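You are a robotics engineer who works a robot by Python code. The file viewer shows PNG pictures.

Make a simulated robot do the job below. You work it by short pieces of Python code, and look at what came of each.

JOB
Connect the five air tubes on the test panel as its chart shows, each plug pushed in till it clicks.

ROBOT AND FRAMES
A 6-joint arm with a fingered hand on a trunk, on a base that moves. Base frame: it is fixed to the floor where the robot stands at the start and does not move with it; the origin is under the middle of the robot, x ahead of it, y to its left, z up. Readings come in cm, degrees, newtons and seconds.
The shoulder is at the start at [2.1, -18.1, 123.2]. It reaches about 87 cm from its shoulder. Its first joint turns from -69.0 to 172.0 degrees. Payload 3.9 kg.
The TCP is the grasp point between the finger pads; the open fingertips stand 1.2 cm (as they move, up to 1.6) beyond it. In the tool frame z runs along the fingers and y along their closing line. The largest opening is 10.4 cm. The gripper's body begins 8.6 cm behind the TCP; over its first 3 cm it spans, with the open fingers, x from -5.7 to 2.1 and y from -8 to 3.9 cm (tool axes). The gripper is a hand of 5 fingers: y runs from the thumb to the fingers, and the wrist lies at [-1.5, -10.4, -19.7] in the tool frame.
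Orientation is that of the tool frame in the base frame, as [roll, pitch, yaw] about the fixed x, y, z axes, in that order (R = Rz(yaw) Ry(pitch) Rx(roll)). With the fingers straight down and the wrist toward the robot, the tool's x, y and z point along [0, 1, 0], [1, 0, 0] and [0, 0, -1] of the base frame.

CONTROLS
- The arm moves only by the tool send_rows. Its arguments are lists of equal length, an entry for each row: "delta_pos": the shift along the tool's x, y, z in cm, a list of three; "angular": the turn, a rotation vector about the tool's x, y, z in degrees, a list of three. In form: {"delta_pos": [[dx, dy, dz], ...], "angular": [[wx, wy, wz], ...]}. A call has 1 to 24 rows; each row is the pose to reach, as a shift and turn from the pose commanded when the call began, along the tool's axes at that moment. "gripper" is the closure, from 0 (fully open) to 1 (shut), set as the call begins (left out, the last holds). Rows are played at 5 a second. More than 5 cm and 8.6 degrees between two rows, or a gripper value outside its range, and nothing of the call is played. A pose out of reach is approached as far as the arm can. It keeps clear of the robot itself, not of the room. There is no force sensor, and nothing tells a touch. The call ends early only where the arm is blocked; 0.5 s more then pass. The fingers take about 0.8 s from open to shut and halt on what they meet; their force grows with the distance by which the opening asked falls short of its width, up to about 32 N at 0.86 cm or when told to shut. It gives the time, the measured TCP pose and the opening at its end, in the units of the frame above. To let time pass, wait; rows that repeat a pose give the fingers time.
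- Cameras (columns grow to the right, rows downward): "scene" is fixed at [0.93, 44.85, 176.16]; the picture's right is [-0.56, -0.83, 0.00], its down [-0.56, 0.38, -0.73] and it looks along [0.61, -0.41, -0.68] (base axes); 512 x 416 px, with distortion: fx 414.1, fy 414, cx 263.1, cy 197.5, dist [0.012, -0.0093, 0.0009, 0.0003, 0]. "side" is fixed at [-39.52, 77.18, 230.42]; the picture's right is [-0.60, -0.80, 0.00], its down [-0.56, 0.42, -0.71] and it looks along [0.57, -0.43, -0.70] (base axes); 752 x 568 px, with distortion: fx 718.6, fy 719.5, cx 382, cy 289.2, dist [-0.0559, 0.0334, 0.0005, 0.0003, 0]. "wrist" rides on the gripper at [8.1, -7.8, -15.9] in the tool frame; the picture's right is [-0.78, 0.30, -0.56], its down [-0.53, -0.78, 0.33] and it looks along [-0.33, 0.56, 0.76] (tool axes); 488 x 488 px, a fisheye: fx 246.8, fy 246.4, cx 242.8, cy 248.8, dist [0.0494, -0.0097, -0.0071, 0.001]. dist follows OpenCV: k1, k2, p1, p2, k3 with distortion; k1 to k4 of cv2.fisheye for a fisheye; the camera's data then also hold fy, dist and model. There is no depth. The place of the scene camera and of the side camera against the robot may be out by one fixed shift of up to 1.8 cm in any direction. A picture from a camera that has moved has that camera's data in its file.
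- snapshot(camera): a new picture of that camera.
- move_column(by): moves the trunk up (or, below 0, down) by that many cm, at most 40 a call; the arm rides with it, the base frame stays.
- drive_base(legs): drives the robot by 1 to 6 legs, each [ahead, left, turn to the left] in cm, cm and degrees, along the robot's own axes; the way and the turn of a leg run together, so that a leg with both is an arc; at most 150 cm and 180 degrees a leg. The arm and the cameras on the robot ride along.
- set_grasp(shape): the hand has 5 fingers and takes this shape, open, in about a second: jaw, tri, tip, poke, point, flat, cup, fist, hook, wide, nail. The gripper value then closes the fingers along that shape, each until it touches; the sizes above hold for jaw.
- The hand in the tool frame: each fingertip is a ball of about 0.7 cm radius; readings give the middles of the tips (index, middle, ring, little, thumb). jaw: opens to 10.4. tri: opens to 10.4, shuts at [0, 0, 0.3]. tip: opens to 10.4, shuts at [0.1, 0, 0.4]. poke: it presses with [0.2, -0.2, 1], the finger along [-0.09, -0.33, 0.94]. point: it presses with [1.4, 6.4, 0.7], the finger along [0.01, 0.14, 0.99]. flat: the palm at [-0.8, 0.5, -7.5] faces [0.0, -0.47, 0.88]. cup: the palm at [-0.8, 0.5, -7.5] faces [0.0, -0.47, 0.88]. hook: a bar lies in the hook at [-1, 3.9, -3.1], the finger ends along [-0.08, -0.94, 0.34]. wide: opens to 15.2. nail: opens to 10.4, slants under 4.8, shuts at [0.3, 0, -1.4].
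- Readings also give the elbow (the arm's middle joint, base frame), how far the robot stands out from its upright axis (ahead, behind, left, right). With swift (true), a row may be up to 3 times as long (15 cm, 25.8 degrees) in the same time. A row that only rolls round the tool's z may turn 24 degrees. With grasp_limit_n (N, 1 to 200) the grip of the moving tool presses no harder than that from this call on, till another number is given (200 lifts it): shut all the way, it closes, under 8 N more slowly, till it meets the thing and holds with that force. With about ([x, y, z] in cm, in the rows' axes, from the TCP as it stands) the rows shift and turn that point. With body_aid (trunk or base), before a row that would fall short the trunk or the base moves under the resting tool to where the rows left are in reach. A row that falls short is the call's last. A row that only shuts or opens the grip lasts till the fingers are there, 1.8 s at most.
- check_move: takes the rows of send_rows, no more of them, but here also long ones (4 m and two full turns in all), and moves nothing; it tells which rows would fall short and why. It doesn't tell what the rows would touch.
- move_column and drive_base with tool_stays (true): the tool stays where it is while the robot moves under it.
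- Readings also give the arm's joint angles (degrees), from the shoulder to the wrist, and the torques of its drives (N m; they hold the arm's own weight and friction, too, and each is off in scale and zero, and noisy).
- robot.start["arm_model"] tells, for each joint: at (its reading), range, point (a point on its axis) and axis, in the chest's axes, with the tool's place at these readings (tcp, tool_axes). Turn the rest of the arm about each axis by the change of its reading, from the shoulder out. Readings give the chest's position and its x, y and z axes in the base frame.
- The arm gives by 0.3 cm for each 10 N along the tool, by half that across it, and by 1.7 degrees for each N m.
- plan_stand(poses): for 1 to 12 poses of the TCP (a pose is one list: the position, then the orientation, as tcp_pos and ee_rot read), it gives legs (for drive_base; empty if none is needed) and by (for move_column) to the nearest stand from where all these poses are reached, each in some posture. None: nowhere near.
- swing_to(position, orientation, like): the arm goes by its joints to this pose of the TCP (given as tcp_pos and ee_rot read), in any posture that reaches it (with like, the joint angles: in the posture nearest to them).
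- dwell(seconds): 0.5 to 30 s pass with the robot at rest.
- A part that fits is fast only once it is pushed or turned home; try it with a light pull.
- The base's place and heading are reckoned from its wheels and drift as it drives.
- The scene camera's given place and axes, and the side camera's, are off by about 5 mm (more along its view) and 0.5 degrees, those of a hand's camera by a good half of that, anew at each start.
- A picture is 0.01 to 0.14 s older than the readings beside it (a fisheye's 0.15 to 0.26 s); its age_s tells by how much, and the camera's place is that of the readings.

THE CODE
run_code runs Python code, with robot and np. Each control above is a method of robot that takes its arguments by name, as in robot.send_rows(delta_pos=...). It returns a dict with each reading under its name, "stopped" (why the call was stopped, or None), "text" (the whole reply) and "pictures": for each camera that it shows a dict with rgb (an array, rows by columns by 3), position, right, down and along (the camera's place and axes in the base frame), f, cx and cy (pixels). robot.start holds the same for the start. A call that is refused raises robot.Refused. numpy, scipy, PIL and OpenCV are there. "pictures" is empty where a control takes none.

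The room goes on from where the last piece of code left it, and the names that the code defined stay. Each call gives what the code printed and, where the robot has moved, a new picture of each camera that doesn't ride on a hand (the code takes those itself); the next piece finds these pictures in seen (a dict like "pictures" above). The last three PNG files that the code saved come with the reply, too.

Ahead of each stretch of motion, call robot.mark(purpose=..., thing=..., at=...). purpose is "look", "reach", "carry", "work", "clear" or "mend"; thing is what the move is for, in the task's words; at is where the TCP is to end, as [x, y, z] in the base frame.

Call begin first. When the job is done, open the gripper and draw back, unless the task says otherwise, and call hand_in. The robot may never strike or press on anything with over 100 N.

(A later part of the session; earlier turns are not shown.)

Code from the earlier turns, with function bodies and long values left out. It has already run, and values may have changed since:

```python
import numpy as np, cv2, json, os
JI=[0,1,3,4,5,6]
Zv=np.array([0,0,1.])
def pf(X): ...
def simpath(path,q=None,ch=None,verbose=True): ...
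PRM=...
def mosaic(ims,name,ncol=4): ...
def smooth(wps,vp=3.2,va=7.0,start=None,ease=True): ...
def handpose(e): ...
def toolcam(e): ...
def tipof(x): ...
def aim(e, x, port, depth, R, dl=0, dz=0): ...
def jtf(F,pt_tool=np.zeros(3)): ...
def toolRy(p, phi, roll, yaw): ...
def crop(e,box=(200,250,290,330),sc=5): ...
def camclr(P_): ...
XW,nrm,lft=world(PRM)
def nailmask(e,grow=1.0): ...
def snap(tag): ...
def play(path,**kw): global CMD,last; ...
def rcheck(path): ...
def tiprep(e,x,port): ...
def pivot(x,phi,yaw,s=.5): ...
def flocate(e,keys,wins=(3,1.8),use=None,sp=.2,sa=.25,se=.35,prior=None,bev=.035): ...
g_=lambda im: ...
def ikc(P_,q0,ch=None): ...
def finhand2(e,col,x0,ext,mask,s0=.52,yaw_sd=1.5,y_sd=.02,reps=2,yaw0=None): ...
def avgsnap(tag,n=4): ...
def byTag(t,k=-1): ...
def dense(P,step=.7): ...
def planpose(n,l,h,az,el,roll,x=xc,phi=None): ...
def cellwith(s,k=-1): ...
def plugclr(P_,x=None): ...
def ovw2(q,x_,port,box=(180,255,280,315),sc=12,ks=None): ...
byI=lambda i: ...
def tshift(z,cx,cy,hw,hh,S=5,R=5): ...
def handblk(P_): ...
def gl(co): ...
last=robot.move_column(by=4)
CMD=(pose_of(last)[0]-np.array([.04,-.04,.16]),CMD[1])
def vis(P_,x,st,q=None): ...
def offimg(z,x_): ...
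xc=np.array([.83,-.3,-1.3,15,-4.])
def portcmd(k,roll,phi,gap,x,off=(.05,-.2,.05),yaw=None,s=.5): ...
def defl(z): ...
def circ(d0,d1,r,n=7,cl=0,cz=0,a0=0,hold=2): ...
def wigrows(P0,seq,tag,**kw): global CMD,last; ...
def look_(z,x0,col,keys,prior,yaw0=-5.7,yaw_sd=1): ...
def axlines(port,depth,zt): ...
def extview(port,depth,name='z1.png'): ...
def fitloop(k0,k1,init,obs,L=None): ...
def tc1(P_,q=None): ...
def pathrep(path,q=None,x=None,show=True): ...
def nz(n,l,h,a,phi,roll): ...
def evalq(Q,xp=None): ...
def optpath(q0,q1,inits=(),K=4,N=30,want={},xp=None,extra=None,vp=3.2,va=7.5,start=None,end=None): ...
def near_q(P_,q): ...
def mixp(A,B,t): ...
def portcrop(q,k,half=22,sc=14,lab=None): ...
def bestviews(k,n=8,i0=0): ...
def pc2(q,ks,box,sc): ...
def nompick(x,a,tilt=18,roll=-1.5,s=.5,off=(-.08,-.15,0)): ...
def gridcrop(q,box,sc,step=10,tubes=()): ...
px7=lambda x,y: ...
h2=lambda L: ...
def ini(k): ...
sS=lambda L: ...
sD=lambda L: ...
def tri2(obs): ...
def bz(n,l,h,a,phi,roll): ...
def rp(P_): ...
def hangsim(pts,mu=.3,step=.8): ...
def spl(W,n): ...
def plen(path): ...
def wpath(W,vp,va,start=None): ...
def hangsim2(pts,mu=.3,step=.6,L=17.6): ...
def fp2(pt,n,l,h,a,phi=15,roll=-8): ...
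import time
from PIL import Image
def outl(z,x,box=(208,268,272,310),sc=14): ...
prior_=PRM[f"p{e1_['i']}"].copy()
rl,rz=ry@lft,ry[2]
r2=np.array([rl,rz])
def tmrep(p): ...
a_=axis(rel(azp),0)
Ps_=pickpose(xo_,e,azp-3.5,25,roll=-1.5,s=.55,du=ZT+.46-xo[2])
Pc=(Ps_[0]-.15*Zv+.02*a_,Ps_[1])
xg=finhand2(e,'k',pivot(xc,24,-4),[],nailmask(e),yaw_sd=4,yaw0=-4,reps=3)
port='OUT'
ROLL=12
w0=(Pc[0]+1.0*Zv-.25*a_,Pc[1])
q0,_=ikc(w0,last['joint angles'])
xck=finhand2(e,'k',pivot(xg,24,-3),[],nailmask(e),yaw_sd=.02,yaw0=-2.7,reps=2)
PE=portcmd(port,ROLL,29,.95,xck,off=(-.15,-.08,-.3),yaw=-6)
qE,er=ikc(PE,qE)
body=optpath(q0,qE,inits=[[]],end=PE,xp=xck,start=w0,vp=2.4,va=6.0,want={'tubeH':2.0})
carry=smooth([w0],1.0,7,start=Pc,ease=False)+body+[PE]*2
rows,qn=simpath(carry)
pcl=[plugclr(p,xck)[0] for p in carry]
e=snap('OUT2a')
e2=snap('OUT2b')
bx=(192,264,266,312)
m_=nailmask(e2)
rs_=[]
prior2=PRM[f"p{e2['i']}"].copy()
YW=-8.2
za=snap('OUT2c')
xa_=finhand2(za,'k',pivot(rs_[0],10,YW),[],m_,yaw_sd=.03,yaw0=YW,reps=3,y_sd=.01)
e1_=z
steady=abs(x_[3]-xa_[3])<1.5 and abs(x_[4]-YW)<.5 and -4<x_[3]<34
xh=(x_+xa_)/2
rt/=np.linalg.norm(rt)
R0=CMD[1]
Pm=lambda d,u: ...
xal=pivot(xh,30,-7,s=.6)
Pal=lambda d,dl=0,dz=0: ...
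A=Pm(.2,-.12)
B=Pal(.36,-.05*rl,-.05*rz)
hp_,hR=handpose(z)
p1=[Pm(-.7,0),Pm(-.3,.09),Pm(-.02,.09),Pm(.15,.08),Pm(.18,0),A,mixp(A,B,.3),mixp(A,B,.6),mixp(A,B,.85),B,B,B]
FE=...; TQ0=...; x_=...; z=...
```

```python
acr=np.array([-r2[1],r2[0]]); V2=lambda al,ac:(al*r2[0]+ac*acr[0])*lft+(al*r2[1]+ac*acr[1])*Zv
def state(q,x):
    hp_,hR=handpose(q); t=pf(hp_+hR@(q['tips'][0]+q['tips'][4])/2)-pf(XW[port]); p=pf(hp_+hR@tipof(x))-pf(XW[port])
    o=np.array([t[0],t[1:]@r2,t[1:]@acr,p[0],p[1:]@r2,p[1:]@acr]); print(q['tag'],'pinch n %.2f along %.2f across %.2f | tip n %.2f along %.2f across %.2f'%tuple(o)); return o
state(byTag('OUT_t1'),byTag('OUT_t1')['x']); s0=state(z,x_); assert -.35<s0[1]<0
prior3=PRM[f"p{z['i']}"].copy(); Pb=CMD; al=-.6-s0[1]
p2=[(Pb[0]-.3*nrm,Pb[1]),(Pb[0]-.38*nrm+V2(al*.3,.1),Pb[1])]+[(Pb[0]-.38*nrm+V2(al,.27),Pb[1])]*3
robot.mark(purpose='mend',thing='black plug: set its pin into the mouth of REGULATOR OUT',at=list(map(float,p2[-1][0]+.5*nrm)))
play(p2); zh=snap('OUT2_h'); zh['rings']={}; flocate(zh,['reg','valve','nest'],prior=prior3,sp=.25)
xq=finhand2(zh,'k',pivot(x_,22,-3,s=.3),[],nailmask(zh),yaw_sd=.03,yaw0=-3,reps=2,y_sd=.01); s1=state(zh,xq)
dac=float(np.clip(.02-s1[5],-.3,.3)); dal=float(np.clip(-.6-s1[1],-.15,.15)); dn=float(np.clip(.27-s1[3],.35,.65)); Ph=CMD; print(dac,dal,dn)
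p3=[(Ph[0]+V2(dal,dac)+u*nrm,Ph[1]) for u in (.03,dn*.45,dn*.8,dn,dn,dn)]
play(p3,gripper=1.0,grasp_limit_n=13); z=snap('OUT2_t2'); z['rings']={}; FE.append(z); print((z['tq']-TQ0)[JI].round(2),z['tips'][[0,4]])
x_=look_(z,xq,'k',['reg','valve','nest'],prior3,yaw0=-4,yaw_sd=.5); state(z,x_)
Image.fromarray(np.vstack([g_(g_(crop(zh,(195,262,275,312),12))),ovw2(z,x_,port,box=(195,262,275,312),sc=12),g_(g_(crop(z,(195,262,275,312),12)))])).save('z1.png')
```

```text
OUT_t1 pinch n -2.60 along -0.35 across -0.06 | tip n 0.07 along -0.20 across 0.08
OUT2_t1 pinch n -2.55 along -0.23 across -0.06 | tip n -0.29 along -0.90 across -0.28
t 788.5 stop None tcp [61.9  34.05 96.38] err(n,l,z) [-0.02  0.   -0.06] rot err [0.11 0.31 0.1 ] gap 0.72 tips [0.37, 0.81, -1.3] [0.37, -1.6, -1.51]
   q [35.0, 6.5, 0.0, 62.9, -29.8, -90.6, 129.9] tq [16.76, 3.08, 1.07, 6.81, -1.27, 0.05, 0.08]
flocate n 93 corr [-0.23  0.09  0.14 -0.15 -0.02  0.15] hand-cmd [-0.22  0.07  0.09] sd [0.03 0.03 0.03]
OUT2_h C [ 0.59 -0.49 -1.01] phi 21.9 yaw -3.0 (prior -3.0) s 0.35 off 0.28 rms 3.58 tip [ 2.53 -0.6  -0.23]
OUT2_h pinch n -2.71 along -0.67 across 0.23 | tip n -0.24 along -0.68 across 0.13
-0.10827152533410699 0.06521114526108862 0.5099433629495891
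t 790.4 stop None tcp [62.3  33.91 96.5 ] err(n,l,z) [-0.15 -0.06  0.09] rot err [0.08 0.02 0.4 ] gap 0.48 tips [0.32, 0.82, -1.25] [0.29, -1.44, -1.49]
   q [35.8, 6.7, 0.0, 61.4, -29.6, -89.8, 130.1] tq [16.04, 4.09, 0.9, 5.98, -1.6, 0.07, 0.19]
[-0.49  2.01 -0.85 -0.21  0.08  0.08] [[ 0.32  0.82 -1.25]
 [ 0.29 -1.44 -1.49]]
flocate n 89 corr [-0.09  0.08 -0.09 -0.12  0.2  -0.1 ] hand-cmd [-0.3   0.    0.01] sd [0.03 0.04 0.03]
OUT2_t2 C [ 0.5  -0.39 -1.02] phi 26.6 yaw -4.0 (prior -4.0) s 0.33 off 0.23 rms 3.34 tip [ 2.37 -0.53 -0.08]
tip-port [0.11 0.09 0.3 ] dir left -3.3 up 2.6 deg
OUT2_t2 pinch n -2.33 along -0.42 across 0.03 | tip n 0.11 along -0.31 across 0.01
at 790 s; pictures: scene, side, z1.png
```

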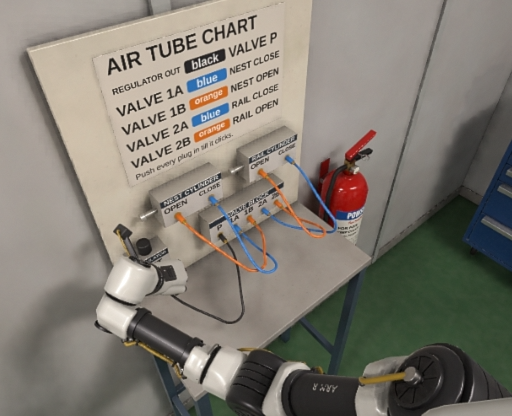

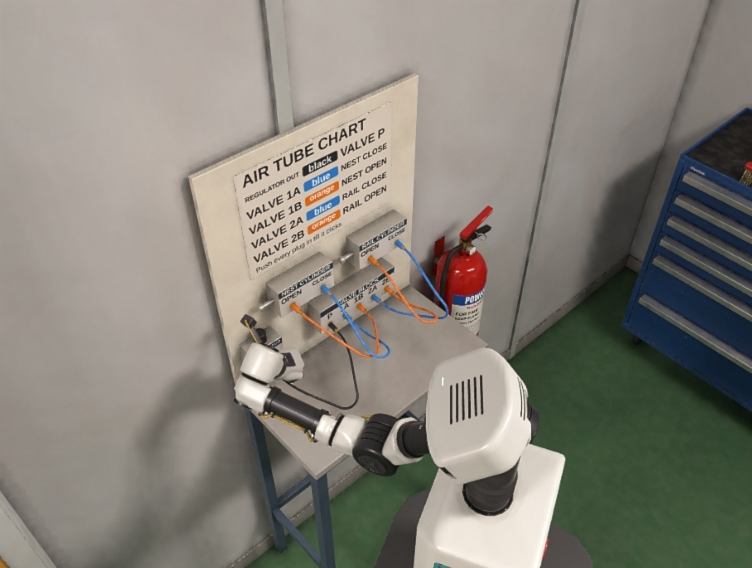

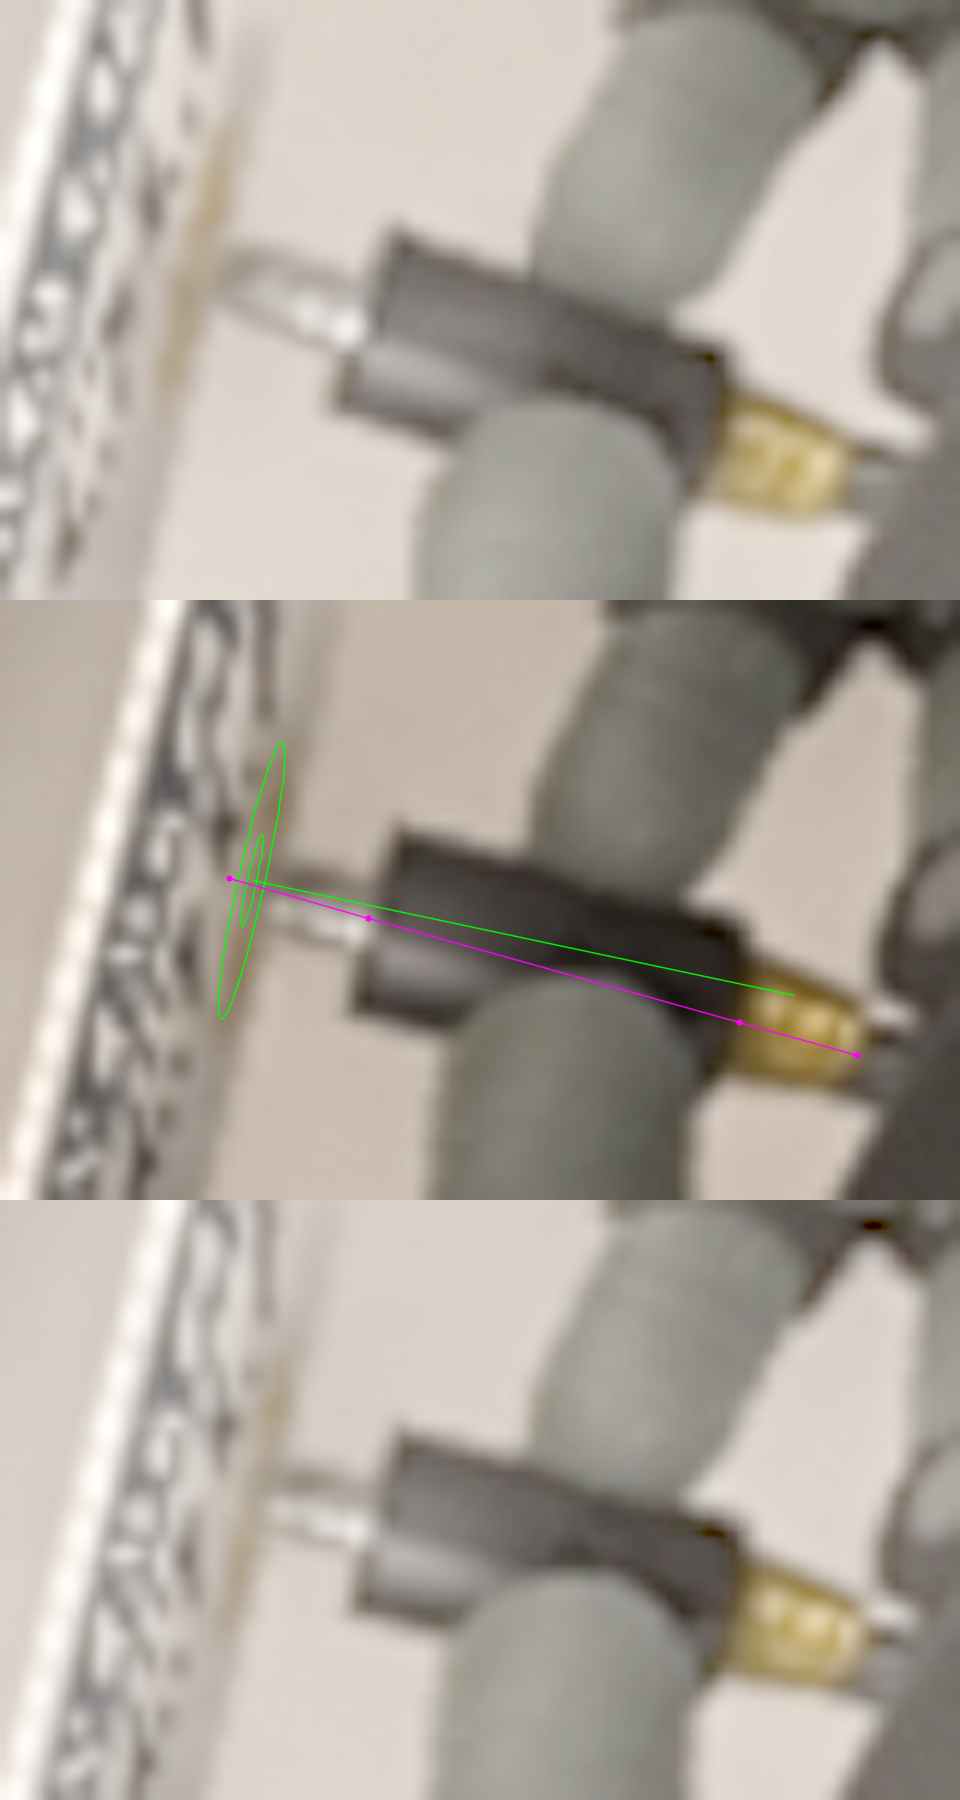

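```python
Pb=CMD; prior3=PRM[f"p{z['i']}"].copy()*.5+prior3*.5
p4=[(Pb[0]+u*nrm+V2(al_,ac_),Pb[1]) for u,al_,ac_ in ((.08,-.12,-.08),(.15,-.26,-.16),(.24,-.28,-.17),(.28,-.26,-.17),(.28,-.26,-.17))]
robot.mark(purpose='work',thing='black plug into port REGULATOR OUT till it clicks',at=list(map(float,p4[-1][0]+.6*nrm)))
play(p4,gripper=1.0,grasp_limit_n=15); z=snap('OUT2_t3'); z['rings']={}; FE.append(z); print((z['tq']-TQ0)[JI].round(2),z['tips'][[0,4]])
x_=look_(z,x_,'k',['reg','valve','nest'],prior3,yaw0=-5.5,yaw_sd=.5); state(z,x_)
Image.fromarray(np.vstack([ovw2(z,x_,port,box=(195,262,275,312),sc=12),g_(g_(crop(z,(195,262,275,312),12)))])).save('z1.png')
```

```text
t 791.5 stop None tcp [62.38 33.81 96.48] err(n,l,z) [-0.36 -0.06 -0.22] rot err [0.11 0.31 0.3 ] gap 0.42 tips [0.32, 0.82, -1.25] [0.14, -1.35, -1.47]
   q [36.3, 6.9, 0.0, 61.1, -29.4, -90.0, 129.8] tq [17.97, 5.56, 0.85, 7.32, -1.85, 0.77, 0.31]
[ 1.44  3.48  0.49 -0.46  0.78  0.2 ] [[ 0.32  0.82 -1.25]
 [ 0.14 -1.35 -1.47]]
flocate n 83 corr [-0.09  0.21  0.27 -0.13  0.03  0.03] hand-cmd [-0.44  0.12  0.06] sd [0.03 0.04 0.04]
OUT2_t3 C [ 0.35 -0.34 -0.99] phi 34.3 yaw -5.3 (prior -5.5) s 0.32 off 0.24 rms 3.15 tip [ 2.08 -0.53  0.19]
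tip-port [0.14 0.19 0.27] dir left -0.4 up -4.8 deg
OUT2_t3 pinch n -2.25 along -0.70 across -0.05 | tip n 0.14 along -0.30 across 0.12
at 792 s; pictures: scene, side, z1.png
```

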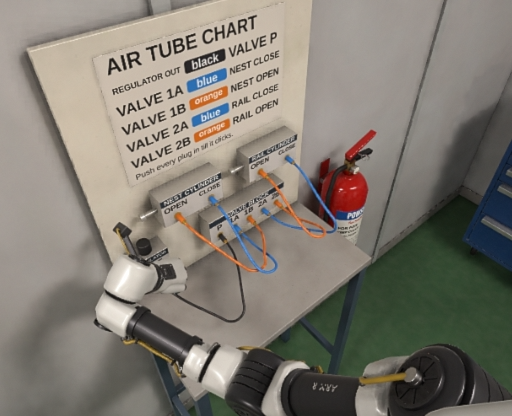

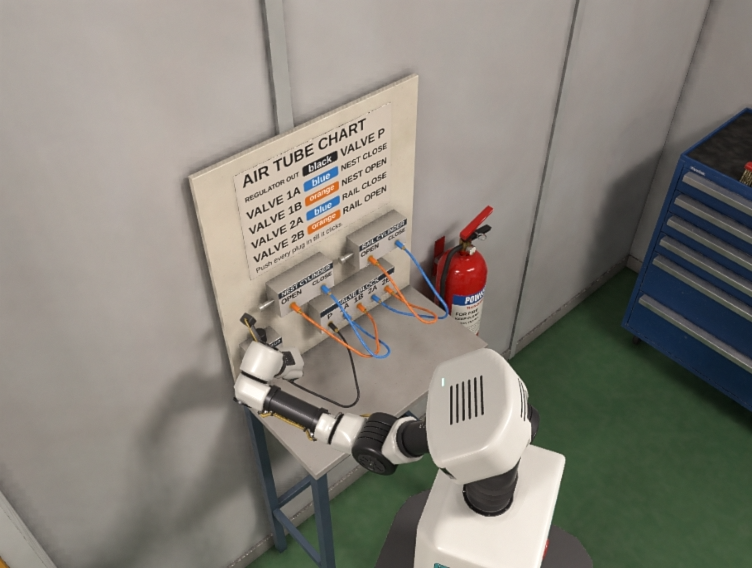

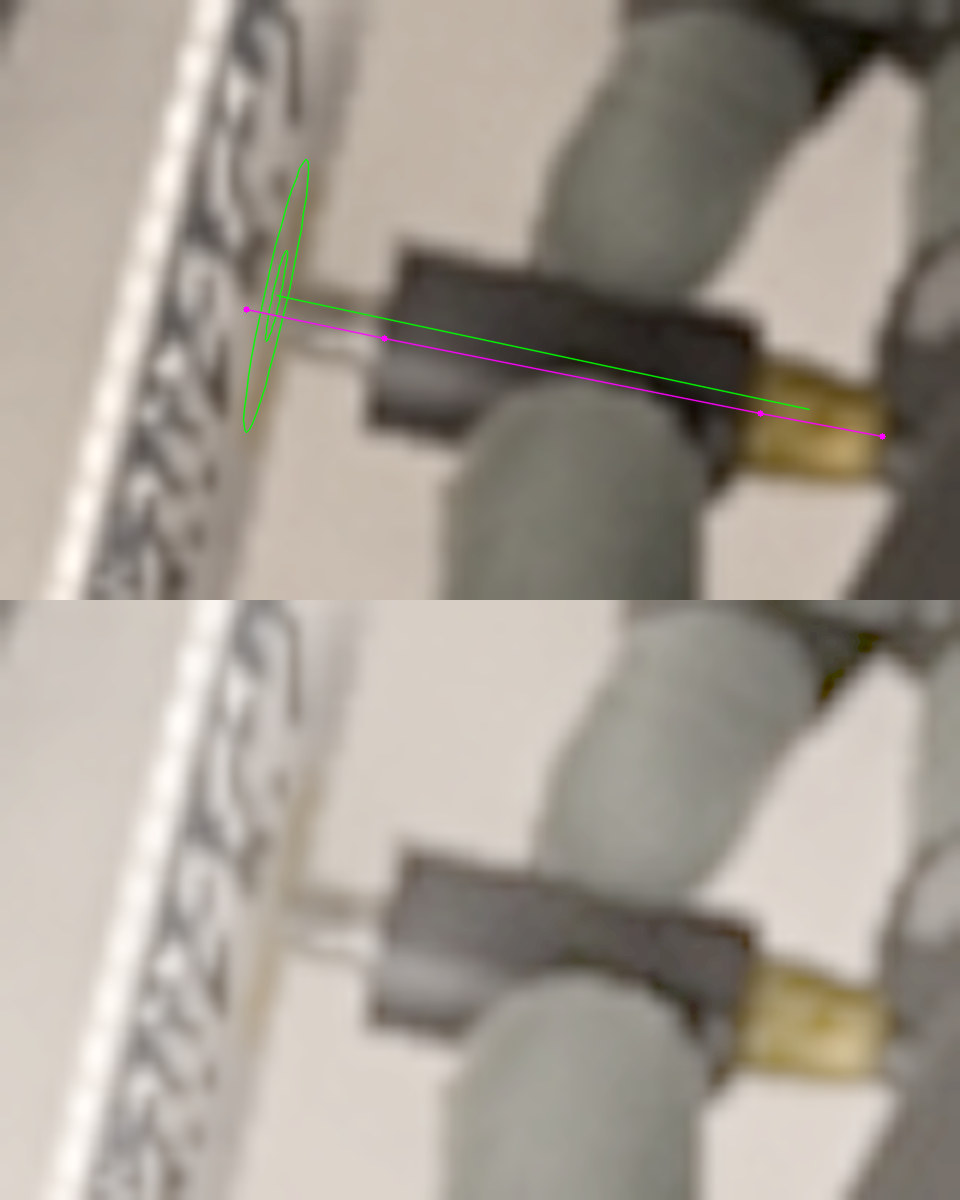

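```python
Pb=CMD
p5=[(Pb[0]+u*nrm+V2(al_,ac_),Pb[1]) for u,al_,ac_ in ((.05,.04,0),(.14,.1,0),(.22,.12,0),(.28,.08,0),(.28,.08,0))]
play(p5,gripper=1.0,grasp_limit_n=21); z=snap('OUT2_t4'); z['rings']={}; FE.append(z); print((z['tq']-TQ0)[JI].round(2),z['tips'][[0,4]])
x_=look_(z,x_,'k',['reg','valve','nest'],prior3,yaw0=-5.5,yaw_sd=.5); state(z,x_)
Image.fromarray(np.vstack([ovw2(z,x_,port,box=(195,262,275,312),sc=12),g_(g_(crop(z,(195,262,275,312),12)))])).save('z1.png')
```

```text
t 792.6 stop None tcp [62.67 33.91 96.56] err(n,l,z) [-0.34  0.03 -0.06] rot err [0.1  0.21 0.2 ] gap 0.43 tips [0.32, 0.82, -1.25] [0.18, -1.23, -1.53]
   q [36.8, 7.0, 0.0, 60.1, -29.4, -89.4, 130.0] tq [19.15, 6.53, 0.99, 7.54, -1.91, 1.31, 0.37]
[ 2.62  4.45  0.71 -0.52  1.32  0.26] [[ 0.32  0.82 -1.25]
 [ 0.18 -1.23 -1.53]]
flocate n 83 corr [-0.2   0.08  0.07 -0.15 -0.01  0.13] hand-cmd [-0.52  0.07  0.02] sd [0.03 0.05 0.04]
OUT2_t4 C [ 0.27 -0.28 -0.97] phi 33.8 yaw -5.4 (prior -5.5) s 0.26 off 0.34 rms 3.39 tip [ 2.01 -0.48  0.19]
tip-port [0.27 0.09 0.1 ] dir left -0.4 up -4.1 deg
OUT2_t4 pinch n -2.06 along -0.57 across -0.15 | tip n 0.27 along -0.12 across 0.06
at 793 s; pictures: scene, side, z1.png
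```

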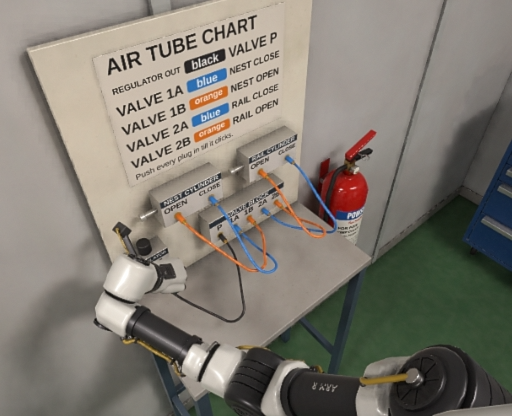

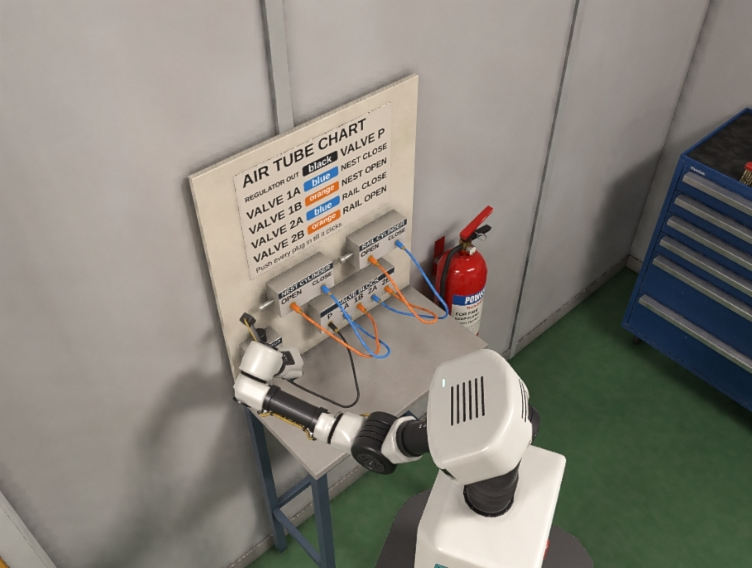

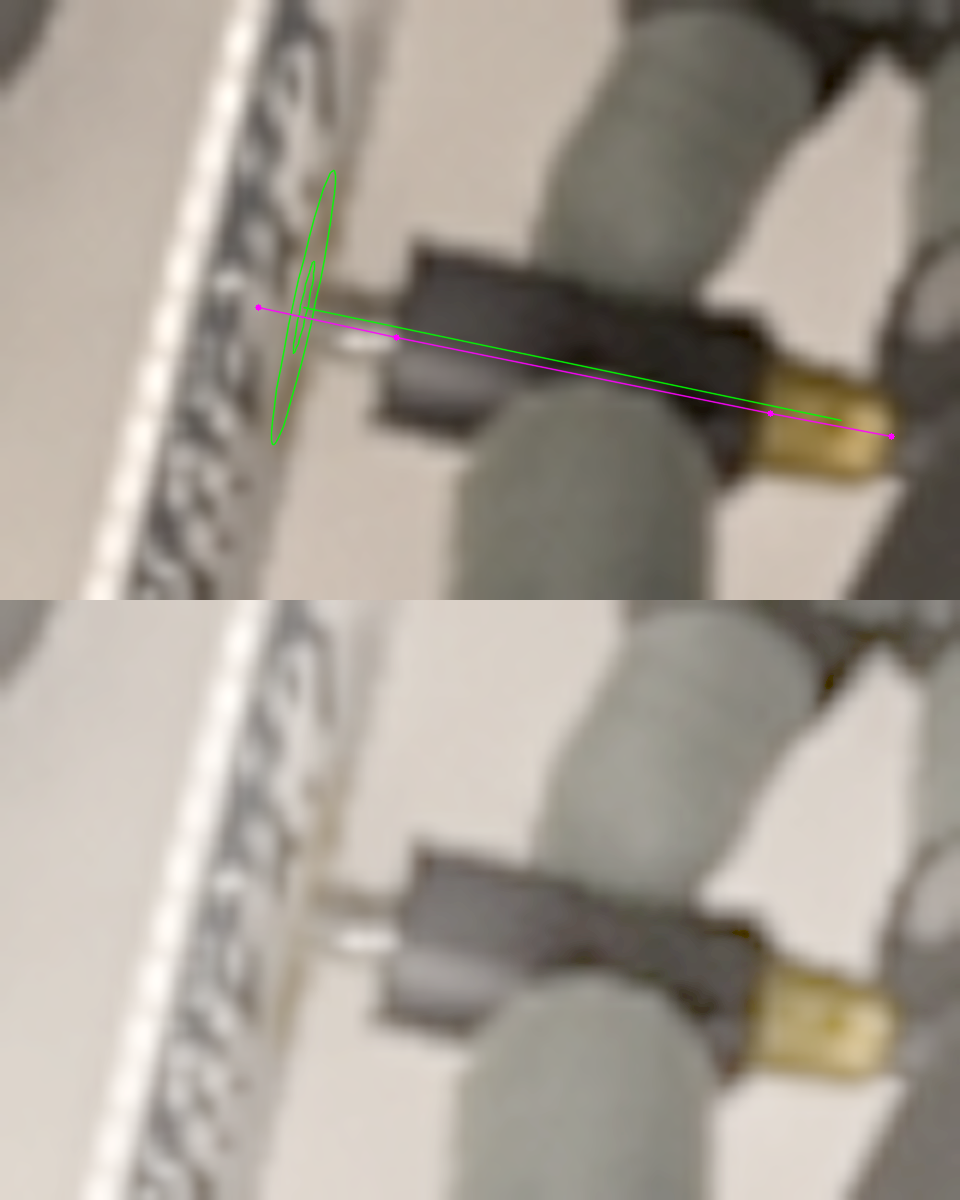

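```python
Pb=CMD
p6=[(Pb[0]+u*nrm+V2(al_,ac_),Pb[1]) for u,al_,ac_ in ((.02,.08,.06),(.08,.2,.1),(.14,.2,-.06),(.2,.04,-.09),(.26,-.03,.05),(.31,.08,.1),(.34,.08,.02),(.34,.08,.02))]
play(p6,gripper=1.0,grasp_limit_n=200); z=snap('OUT2_t5'); z['rings']={}; FE.append(z); print((z['tq']-TQ0)[JI].round(2),z['tips'][[0,4]])
x_=look_(z,x_,'k',['reg','valve','nest'],prior3,yaw0=-5.5,yaw_sd=.5); state(z,x_)
Image.fromarray(np.vstack([ovw2(z,x_,port,box=(195,262,275,312),sc=12),g_(g_(crop(z,(195,262,275,312),12)))])).save('z1.png')
```

```text
t 794.3 stop None tcp [62.82 34.01 96.58] err(n,l,z) [-0.52  0.11  0.04] rot err [0.09 0.11 0.3 ] gap 0.3 tips [0.32, 0.82, -1.25] [0.18, -1.23, -1.53]
   q [37.2, 7.0, 0.0, 59.2, -29.4, -89.0, 130.1] tq [18.97, 7.24, 0.77, 7.75, -2.16, 1.56, 0.43]
[ 2.44  5.16  0.92 -0.77  1.57  0.32] [[ 0.32  0.82 -1.25]
 [ 0.18 -1.23 -1.53]]
flocate n 74 corr [-0.19  0.14  0.09 -0.17  0.08  0.12] hand-cmd [-0.71  0.21  0.14] sd [0.03 0.04 0.04]
OUT2_t5 C [ 0.33 -0.29 -1.11] phi 32.5 yaw -5.3 (prior -5.5) s 0.22 off 0.19 rms 3.09 tip [ 2.09 -0.48  0.01]
tip-port [0.41 0.2  0.34] dir left -0.7 up -2.9 deg
OUT2_t5 pinch n -1.91 along -0.65 across -0.03 | tip n 0.41 along -0.38 across 0.11
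at 794 s; pictures: scene, side, z1.png
```

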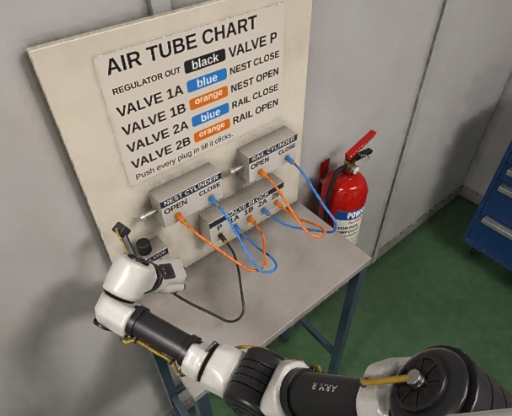

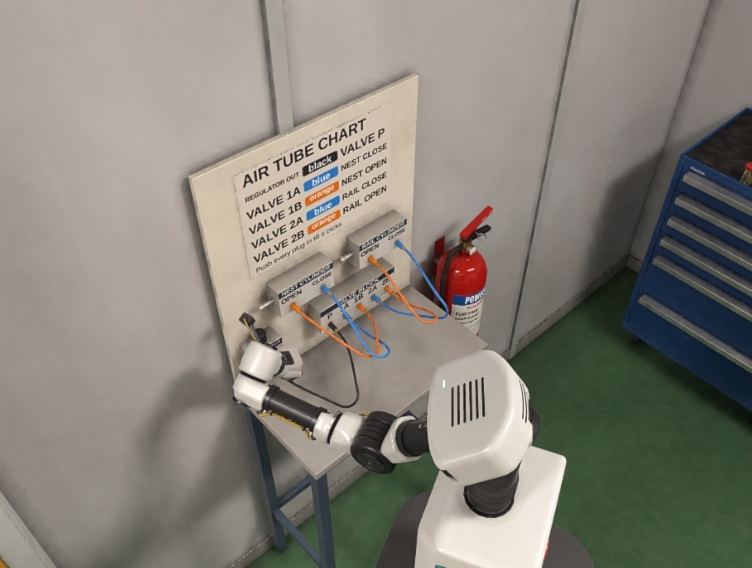

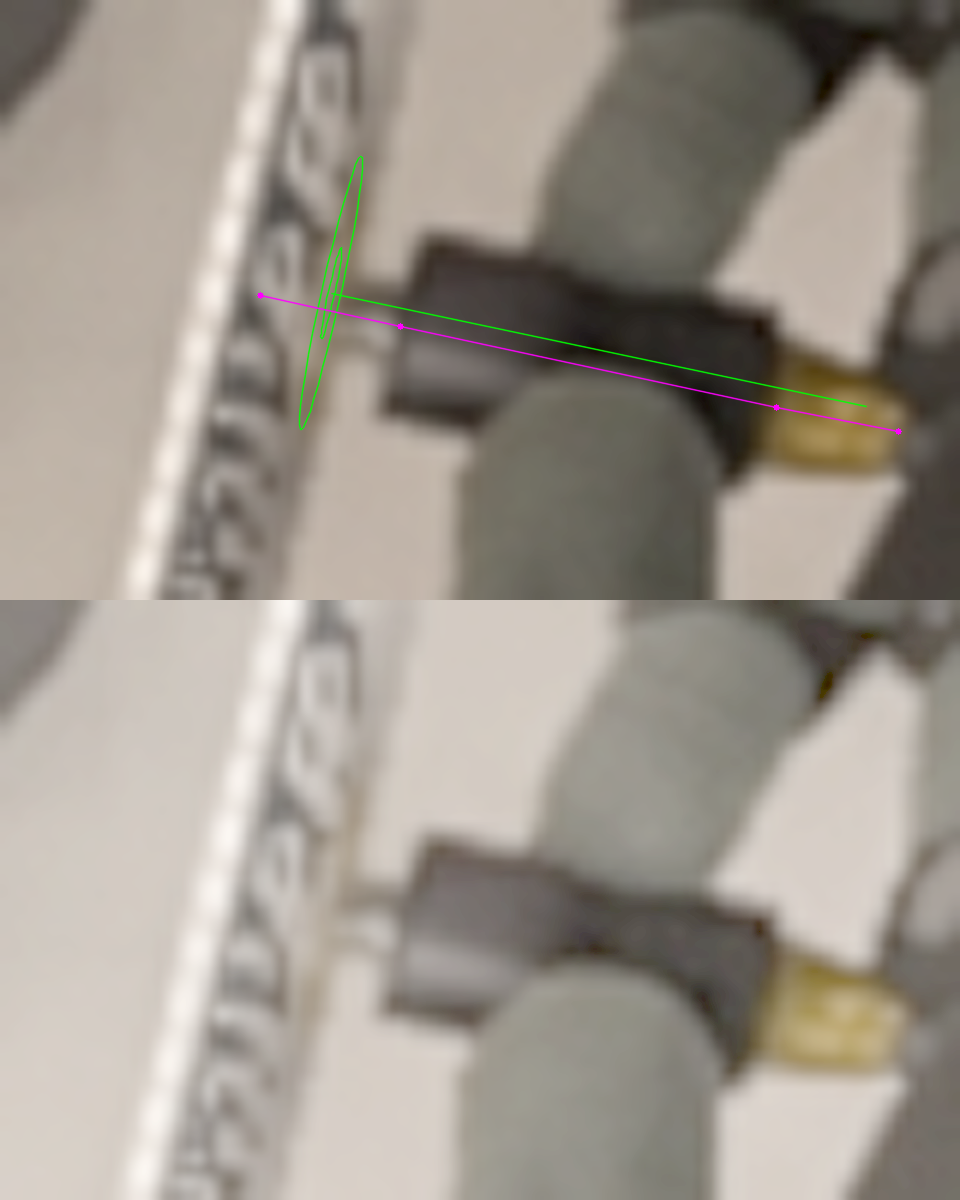

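```python
Pb=CMD; seq=[(.06,.12,.03),(.13,.1,-.12),(.2,-.06,-.14),(.27,-.1,0),(.34,.05,.06),(.41,.16,-.04),(.48,.08,-.16),(.54,0,-.08),(.58,.04,-.06),(.58,.04,-.06)]
p7=[(Pb[0]+u*nrm+V2(al_,ac_),Pb[1]) for u,al_,ac_ in seq]; print(camclr(p7[-1]),handblk(p7[-1]))
play(p7); z=snap('OUT2_t6'); z['rings']={}; FE.append(z); print((z['tq']-TQ0)[JI].round(2),z['tips'][[0,4]])
x_=look_(z,x_,'k',['reg','valve','nest'],prior3,yaw0=-5.5,yaw_sd=.5); state(z,x_)
Image.fromarray(np.vstack([ovw2(z,x_,port,box=(195,262,275,312),sc=12),g_(g_(crop(z,(195,262,275,312),12)))])).save('z1.png')
```

```text
('panel', np.float64(3.18)) (-0.8, 'reg')
t 796.4 stop None tcp [63.14 33.96 96.68] err(n,l,z) [-0.79  0.09  0.16] rot err [0.09 0.11 0.3 ] gap 0.29 tips [0.32, 0.82, -1.25] [0.18, -1.23, -1.53]
   q [38.2, 7.2, 0.0, 57.4, -29.2, -88.3, 130.3] tq [19.93, 8.67, 0.81, 7.22, -2.36, 1.93, 0.51]
[ 3.4   6.59  0.39 -0.97  1.94  0.4 ] [[ 0.32  0.82 -1.25]
 [ 0.18 -1.23 -1.53]]
flocate n 72 corr [-0.03  0.25  0.11 -0.17  0.44  0.17] hand-cmd [-0.93  0.31  0.29] sd [0.03 0.07 0.06]
OUT2_t6 C [ 0.33 -0.29 -1.12] phi 33.9 yaw -5.5 (prior -5.5) s 0.23 off 0.18 rms 3.04 tip [ 2.07 -0.49  0.05]
tip-port [0.77 0.24 0.41] dir left -0.2 up -4.6 deg
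OUT2_t6 pinch n -1.54 along -0.77 across -0.03 | tip n 0.77 along -0.46 across 0.14
at 796 s; pictures: scene, side, z1.png
```

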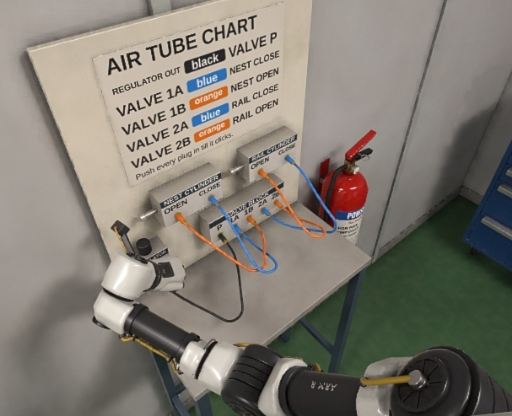

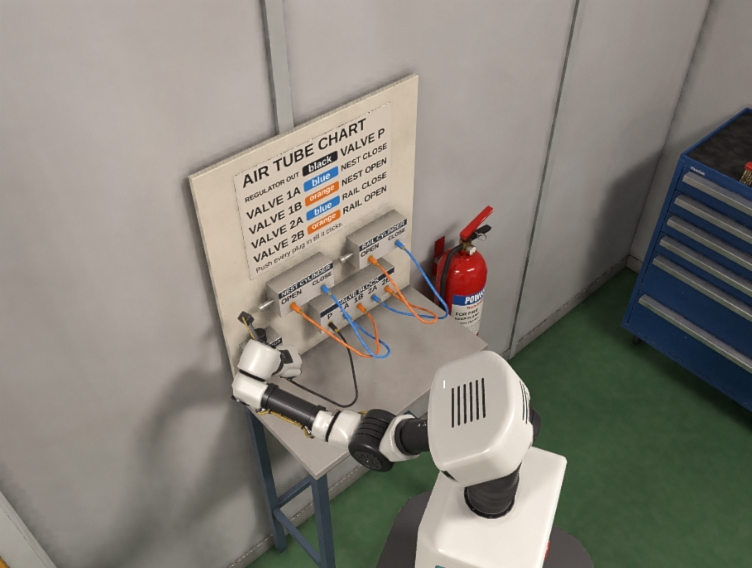

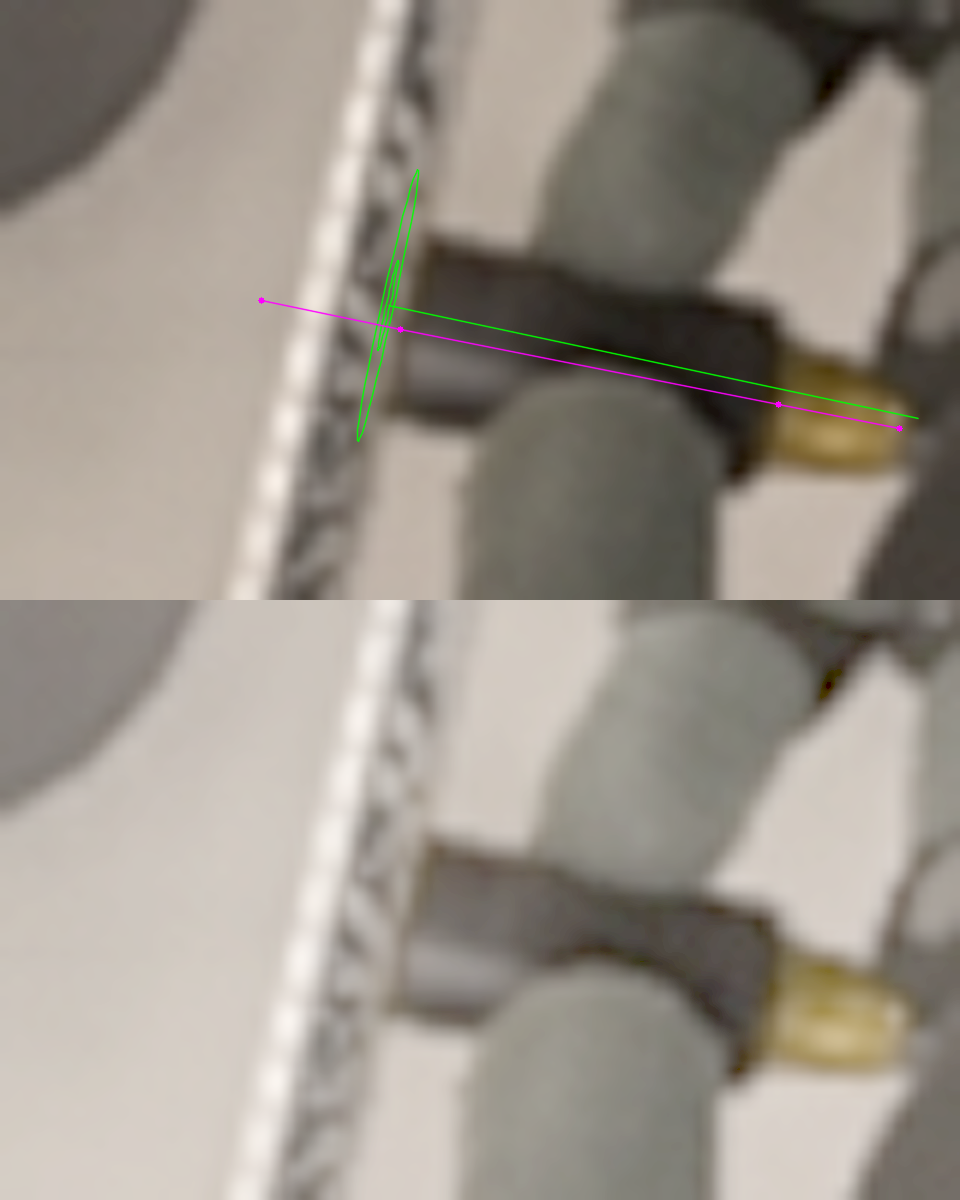

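```python
Pb=CMD; seq=[(.1,.12,.02),(.2,.2,-.08),(.3,.1,-.14),(.38,.1,-.05),(.42,.14,-.05),(.42,.14,-.05)]
p8=[(Pb[0]+u*nrm+V2(al_,ac_),Pb[1]) for u,al_,ac_ in seq]
play(p8); z8=avgsnap('OUT2_t7',3); z8['rings']={}; FE.append(z8); print((z8['tq']-TQ0)[JI].round(2),z8['tips'][[0,4]])
x8=look_(z8,x_,'k',['reg','valve','nest'],prior3,yaw0=-5.5,yaw_sd=.5); state(z8,x8)
Image.fromarray(np.vstack([ovw2(z8,x8,port,box=(195,262,275,312),sc=12),g_(g_(crop(z8,(195,262,275,312),12)))])).save('z1.png')
Image.fromarray(g_(crop(z8,(170,200,310,370),6))).save('z2.png')
```

```text
t 797.8 stop None tcp [63.43 34.15 96.58] err(n,l,z) [-0.9   0.33  0.19] rot err [0.   0.13 0.35] gap 0.36 tips [0.32, 0.82, -1.25] [0.03, -1.32, -1.68]
   q [38.8, 7.3, 0.0, 56.2, -29.2, -87.7, 130.5] tq [20.02, 10.75, 0.74, 6.86, -2.42, 2.79, 0.58]
[ 3.49  8.67  0.03 -1.03  2.8   0.47] [[ 0.32  0.82 -1.25]
 [ 0.03 -1.32 -1.68]]
flocate n 68 corr [-0.23  0.04  0.19 -0.1   0.28  0.07] hand-cmd [-1.21  0.38  0.38] sd [0.03 0.05 0.04]
OUT2_t7 C [ 0.34 -0.34 -1.33] phi 34.1 yaw -5.6 (prior -5.5) s 0.22 off 0.02 rms 3.19 tip [ 2.07 -0.54 -0.16]
tip-port [0.81 0.25 0.58] dir left -0.1 up -4.6 deg
OUT2_t7 pinch n -1.50 along -0.80 across 0.00 | tip n 0.81 along -0.62 across 0.11
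at 798 s; pictures: scene, side, z1.png, z2.png
```

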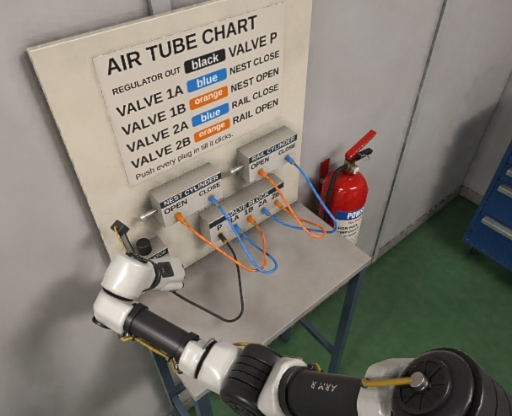

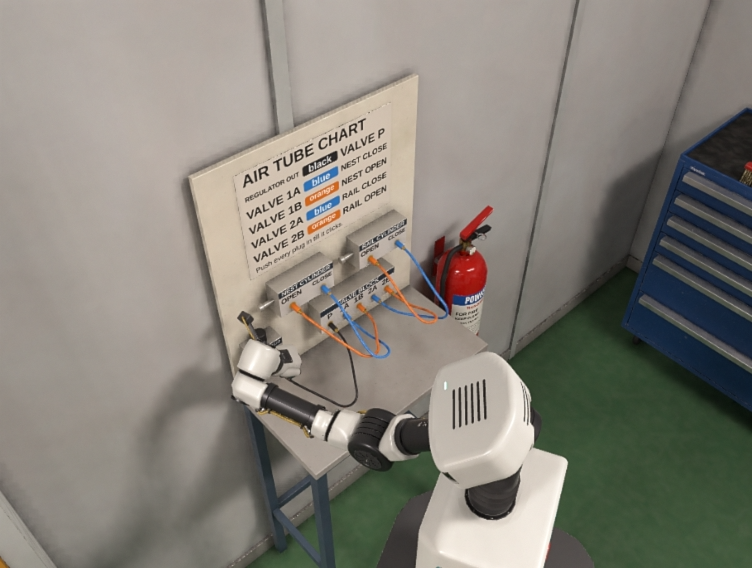

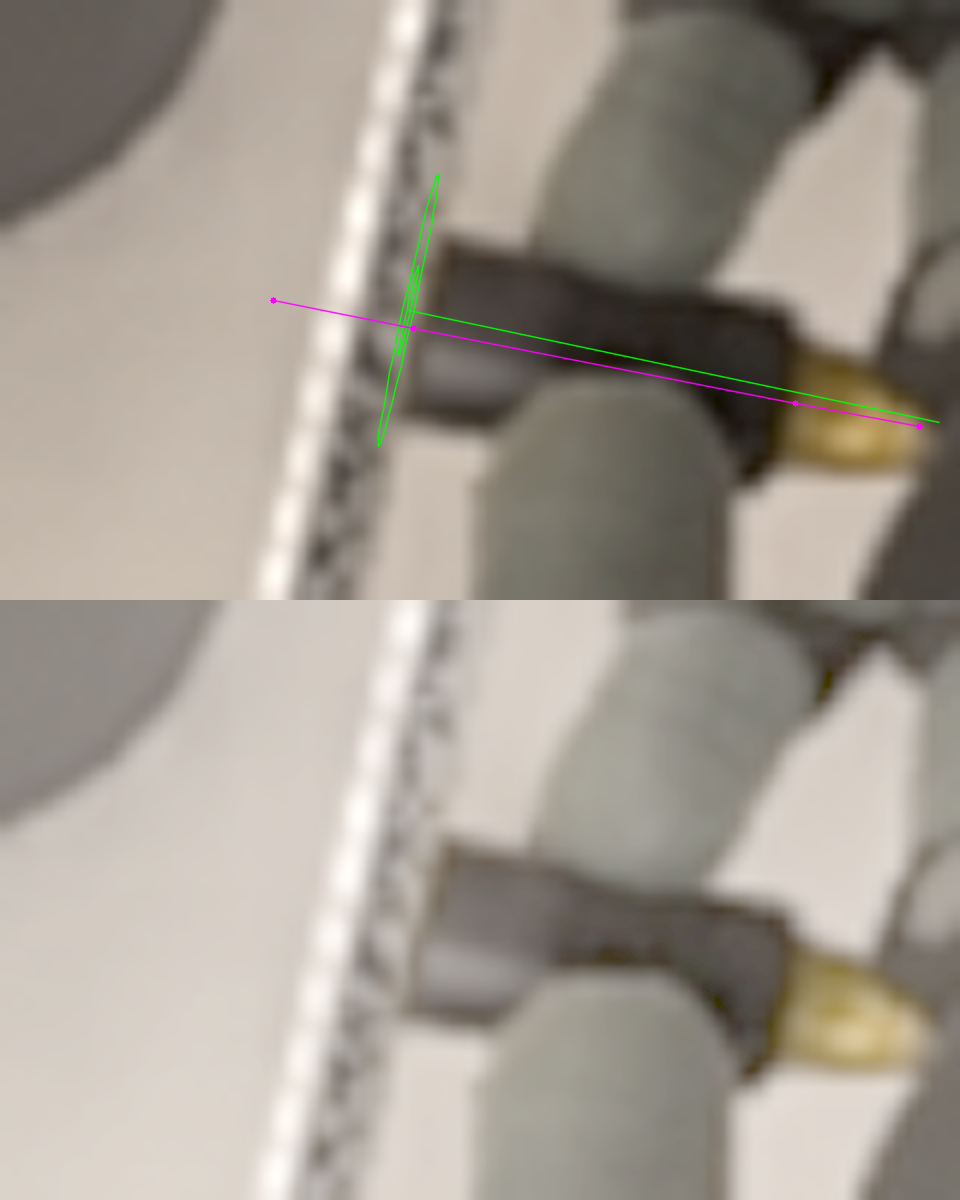

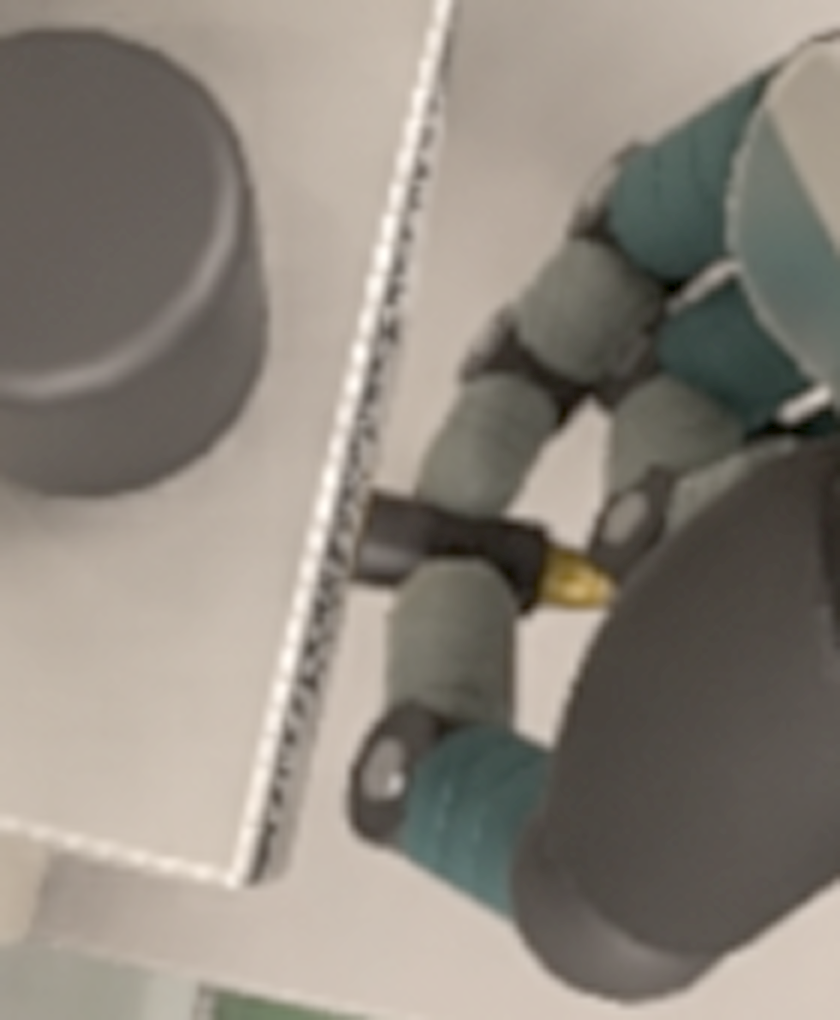

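```python
Pb8=CMD; Q_=lambda dn,dl,dz:(Pb8[0]+dn*nrm+dl*lft+dz*Zv,Pb8[1])
p9=[Q_(-.55,.12,.06),Q_(-1.1,.24,.14),Q_(-1.45,.3,.22)]+[Q_(-1.7,.34,.27)]*3
play(p9); z=avgsnap('OUT2_pull',4); z['rings']={}; FE.append(z); print((z['tq']-TQ0)[JI].round(2),z['tips'][[0,4]])
x_=look_(z,x_,'k',['reg','valve','nest'],prior3,yaw0=-5.5,yaw_sd=.5); state(z,x_)
Image.fromarray(np.vstack([ovw2(z,x_,port,box=(195,262,275,312),sc=12),g_(g_(crop(z,(195,262,275,312),12)))])).save('z1.png')
```

```text
t 799.1 stop None tcp [62.9  34.07 96.59] err(n,l,z) [ 0.27 -0.03 -0.07] rot err [ 0.25 -0.01  0.39] gap 0.12 tips [0.33, 0.83, -1.15] [0.24, -1.31, -1.38]
   q [36.5, 6.8, 0.0, 61.0, -29.6, -89.8, 129.9] tq [14.11, 2.04, 0.79, 6.15, -1.34, -1.33, 0.03]
[-2.42 -0.04 -0.68  0.05 -1.32 -0.08] [[ 0.33  0.83 -1.15]
 [ 0.24 -1.31 -1.38]]
flocate n 74 corr [-0.11  0.22  0.29 -0.21  0.27  0.09] hand-cmd [0.09 0.14 0.23] sd [0.03 0.04 0.04]
OUT2_pull C [ 0.49 -0.34 -0.94] phi 26.6 yaw -5.6 (prior -5.5) s 0.33 off 0.20 rms 3.36 tip [ 2.35 -0.55 -0.01]
tip-port [0.73 0.33 0.7 ] dir left -1.6 up 2.8 deg
OUT2_pull pinch n -1.71 along -0.81 across 0.10 | tip n 0.73 along -0.76 across 0.15
at 799 s; pictures: scene, side, z1.png
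```

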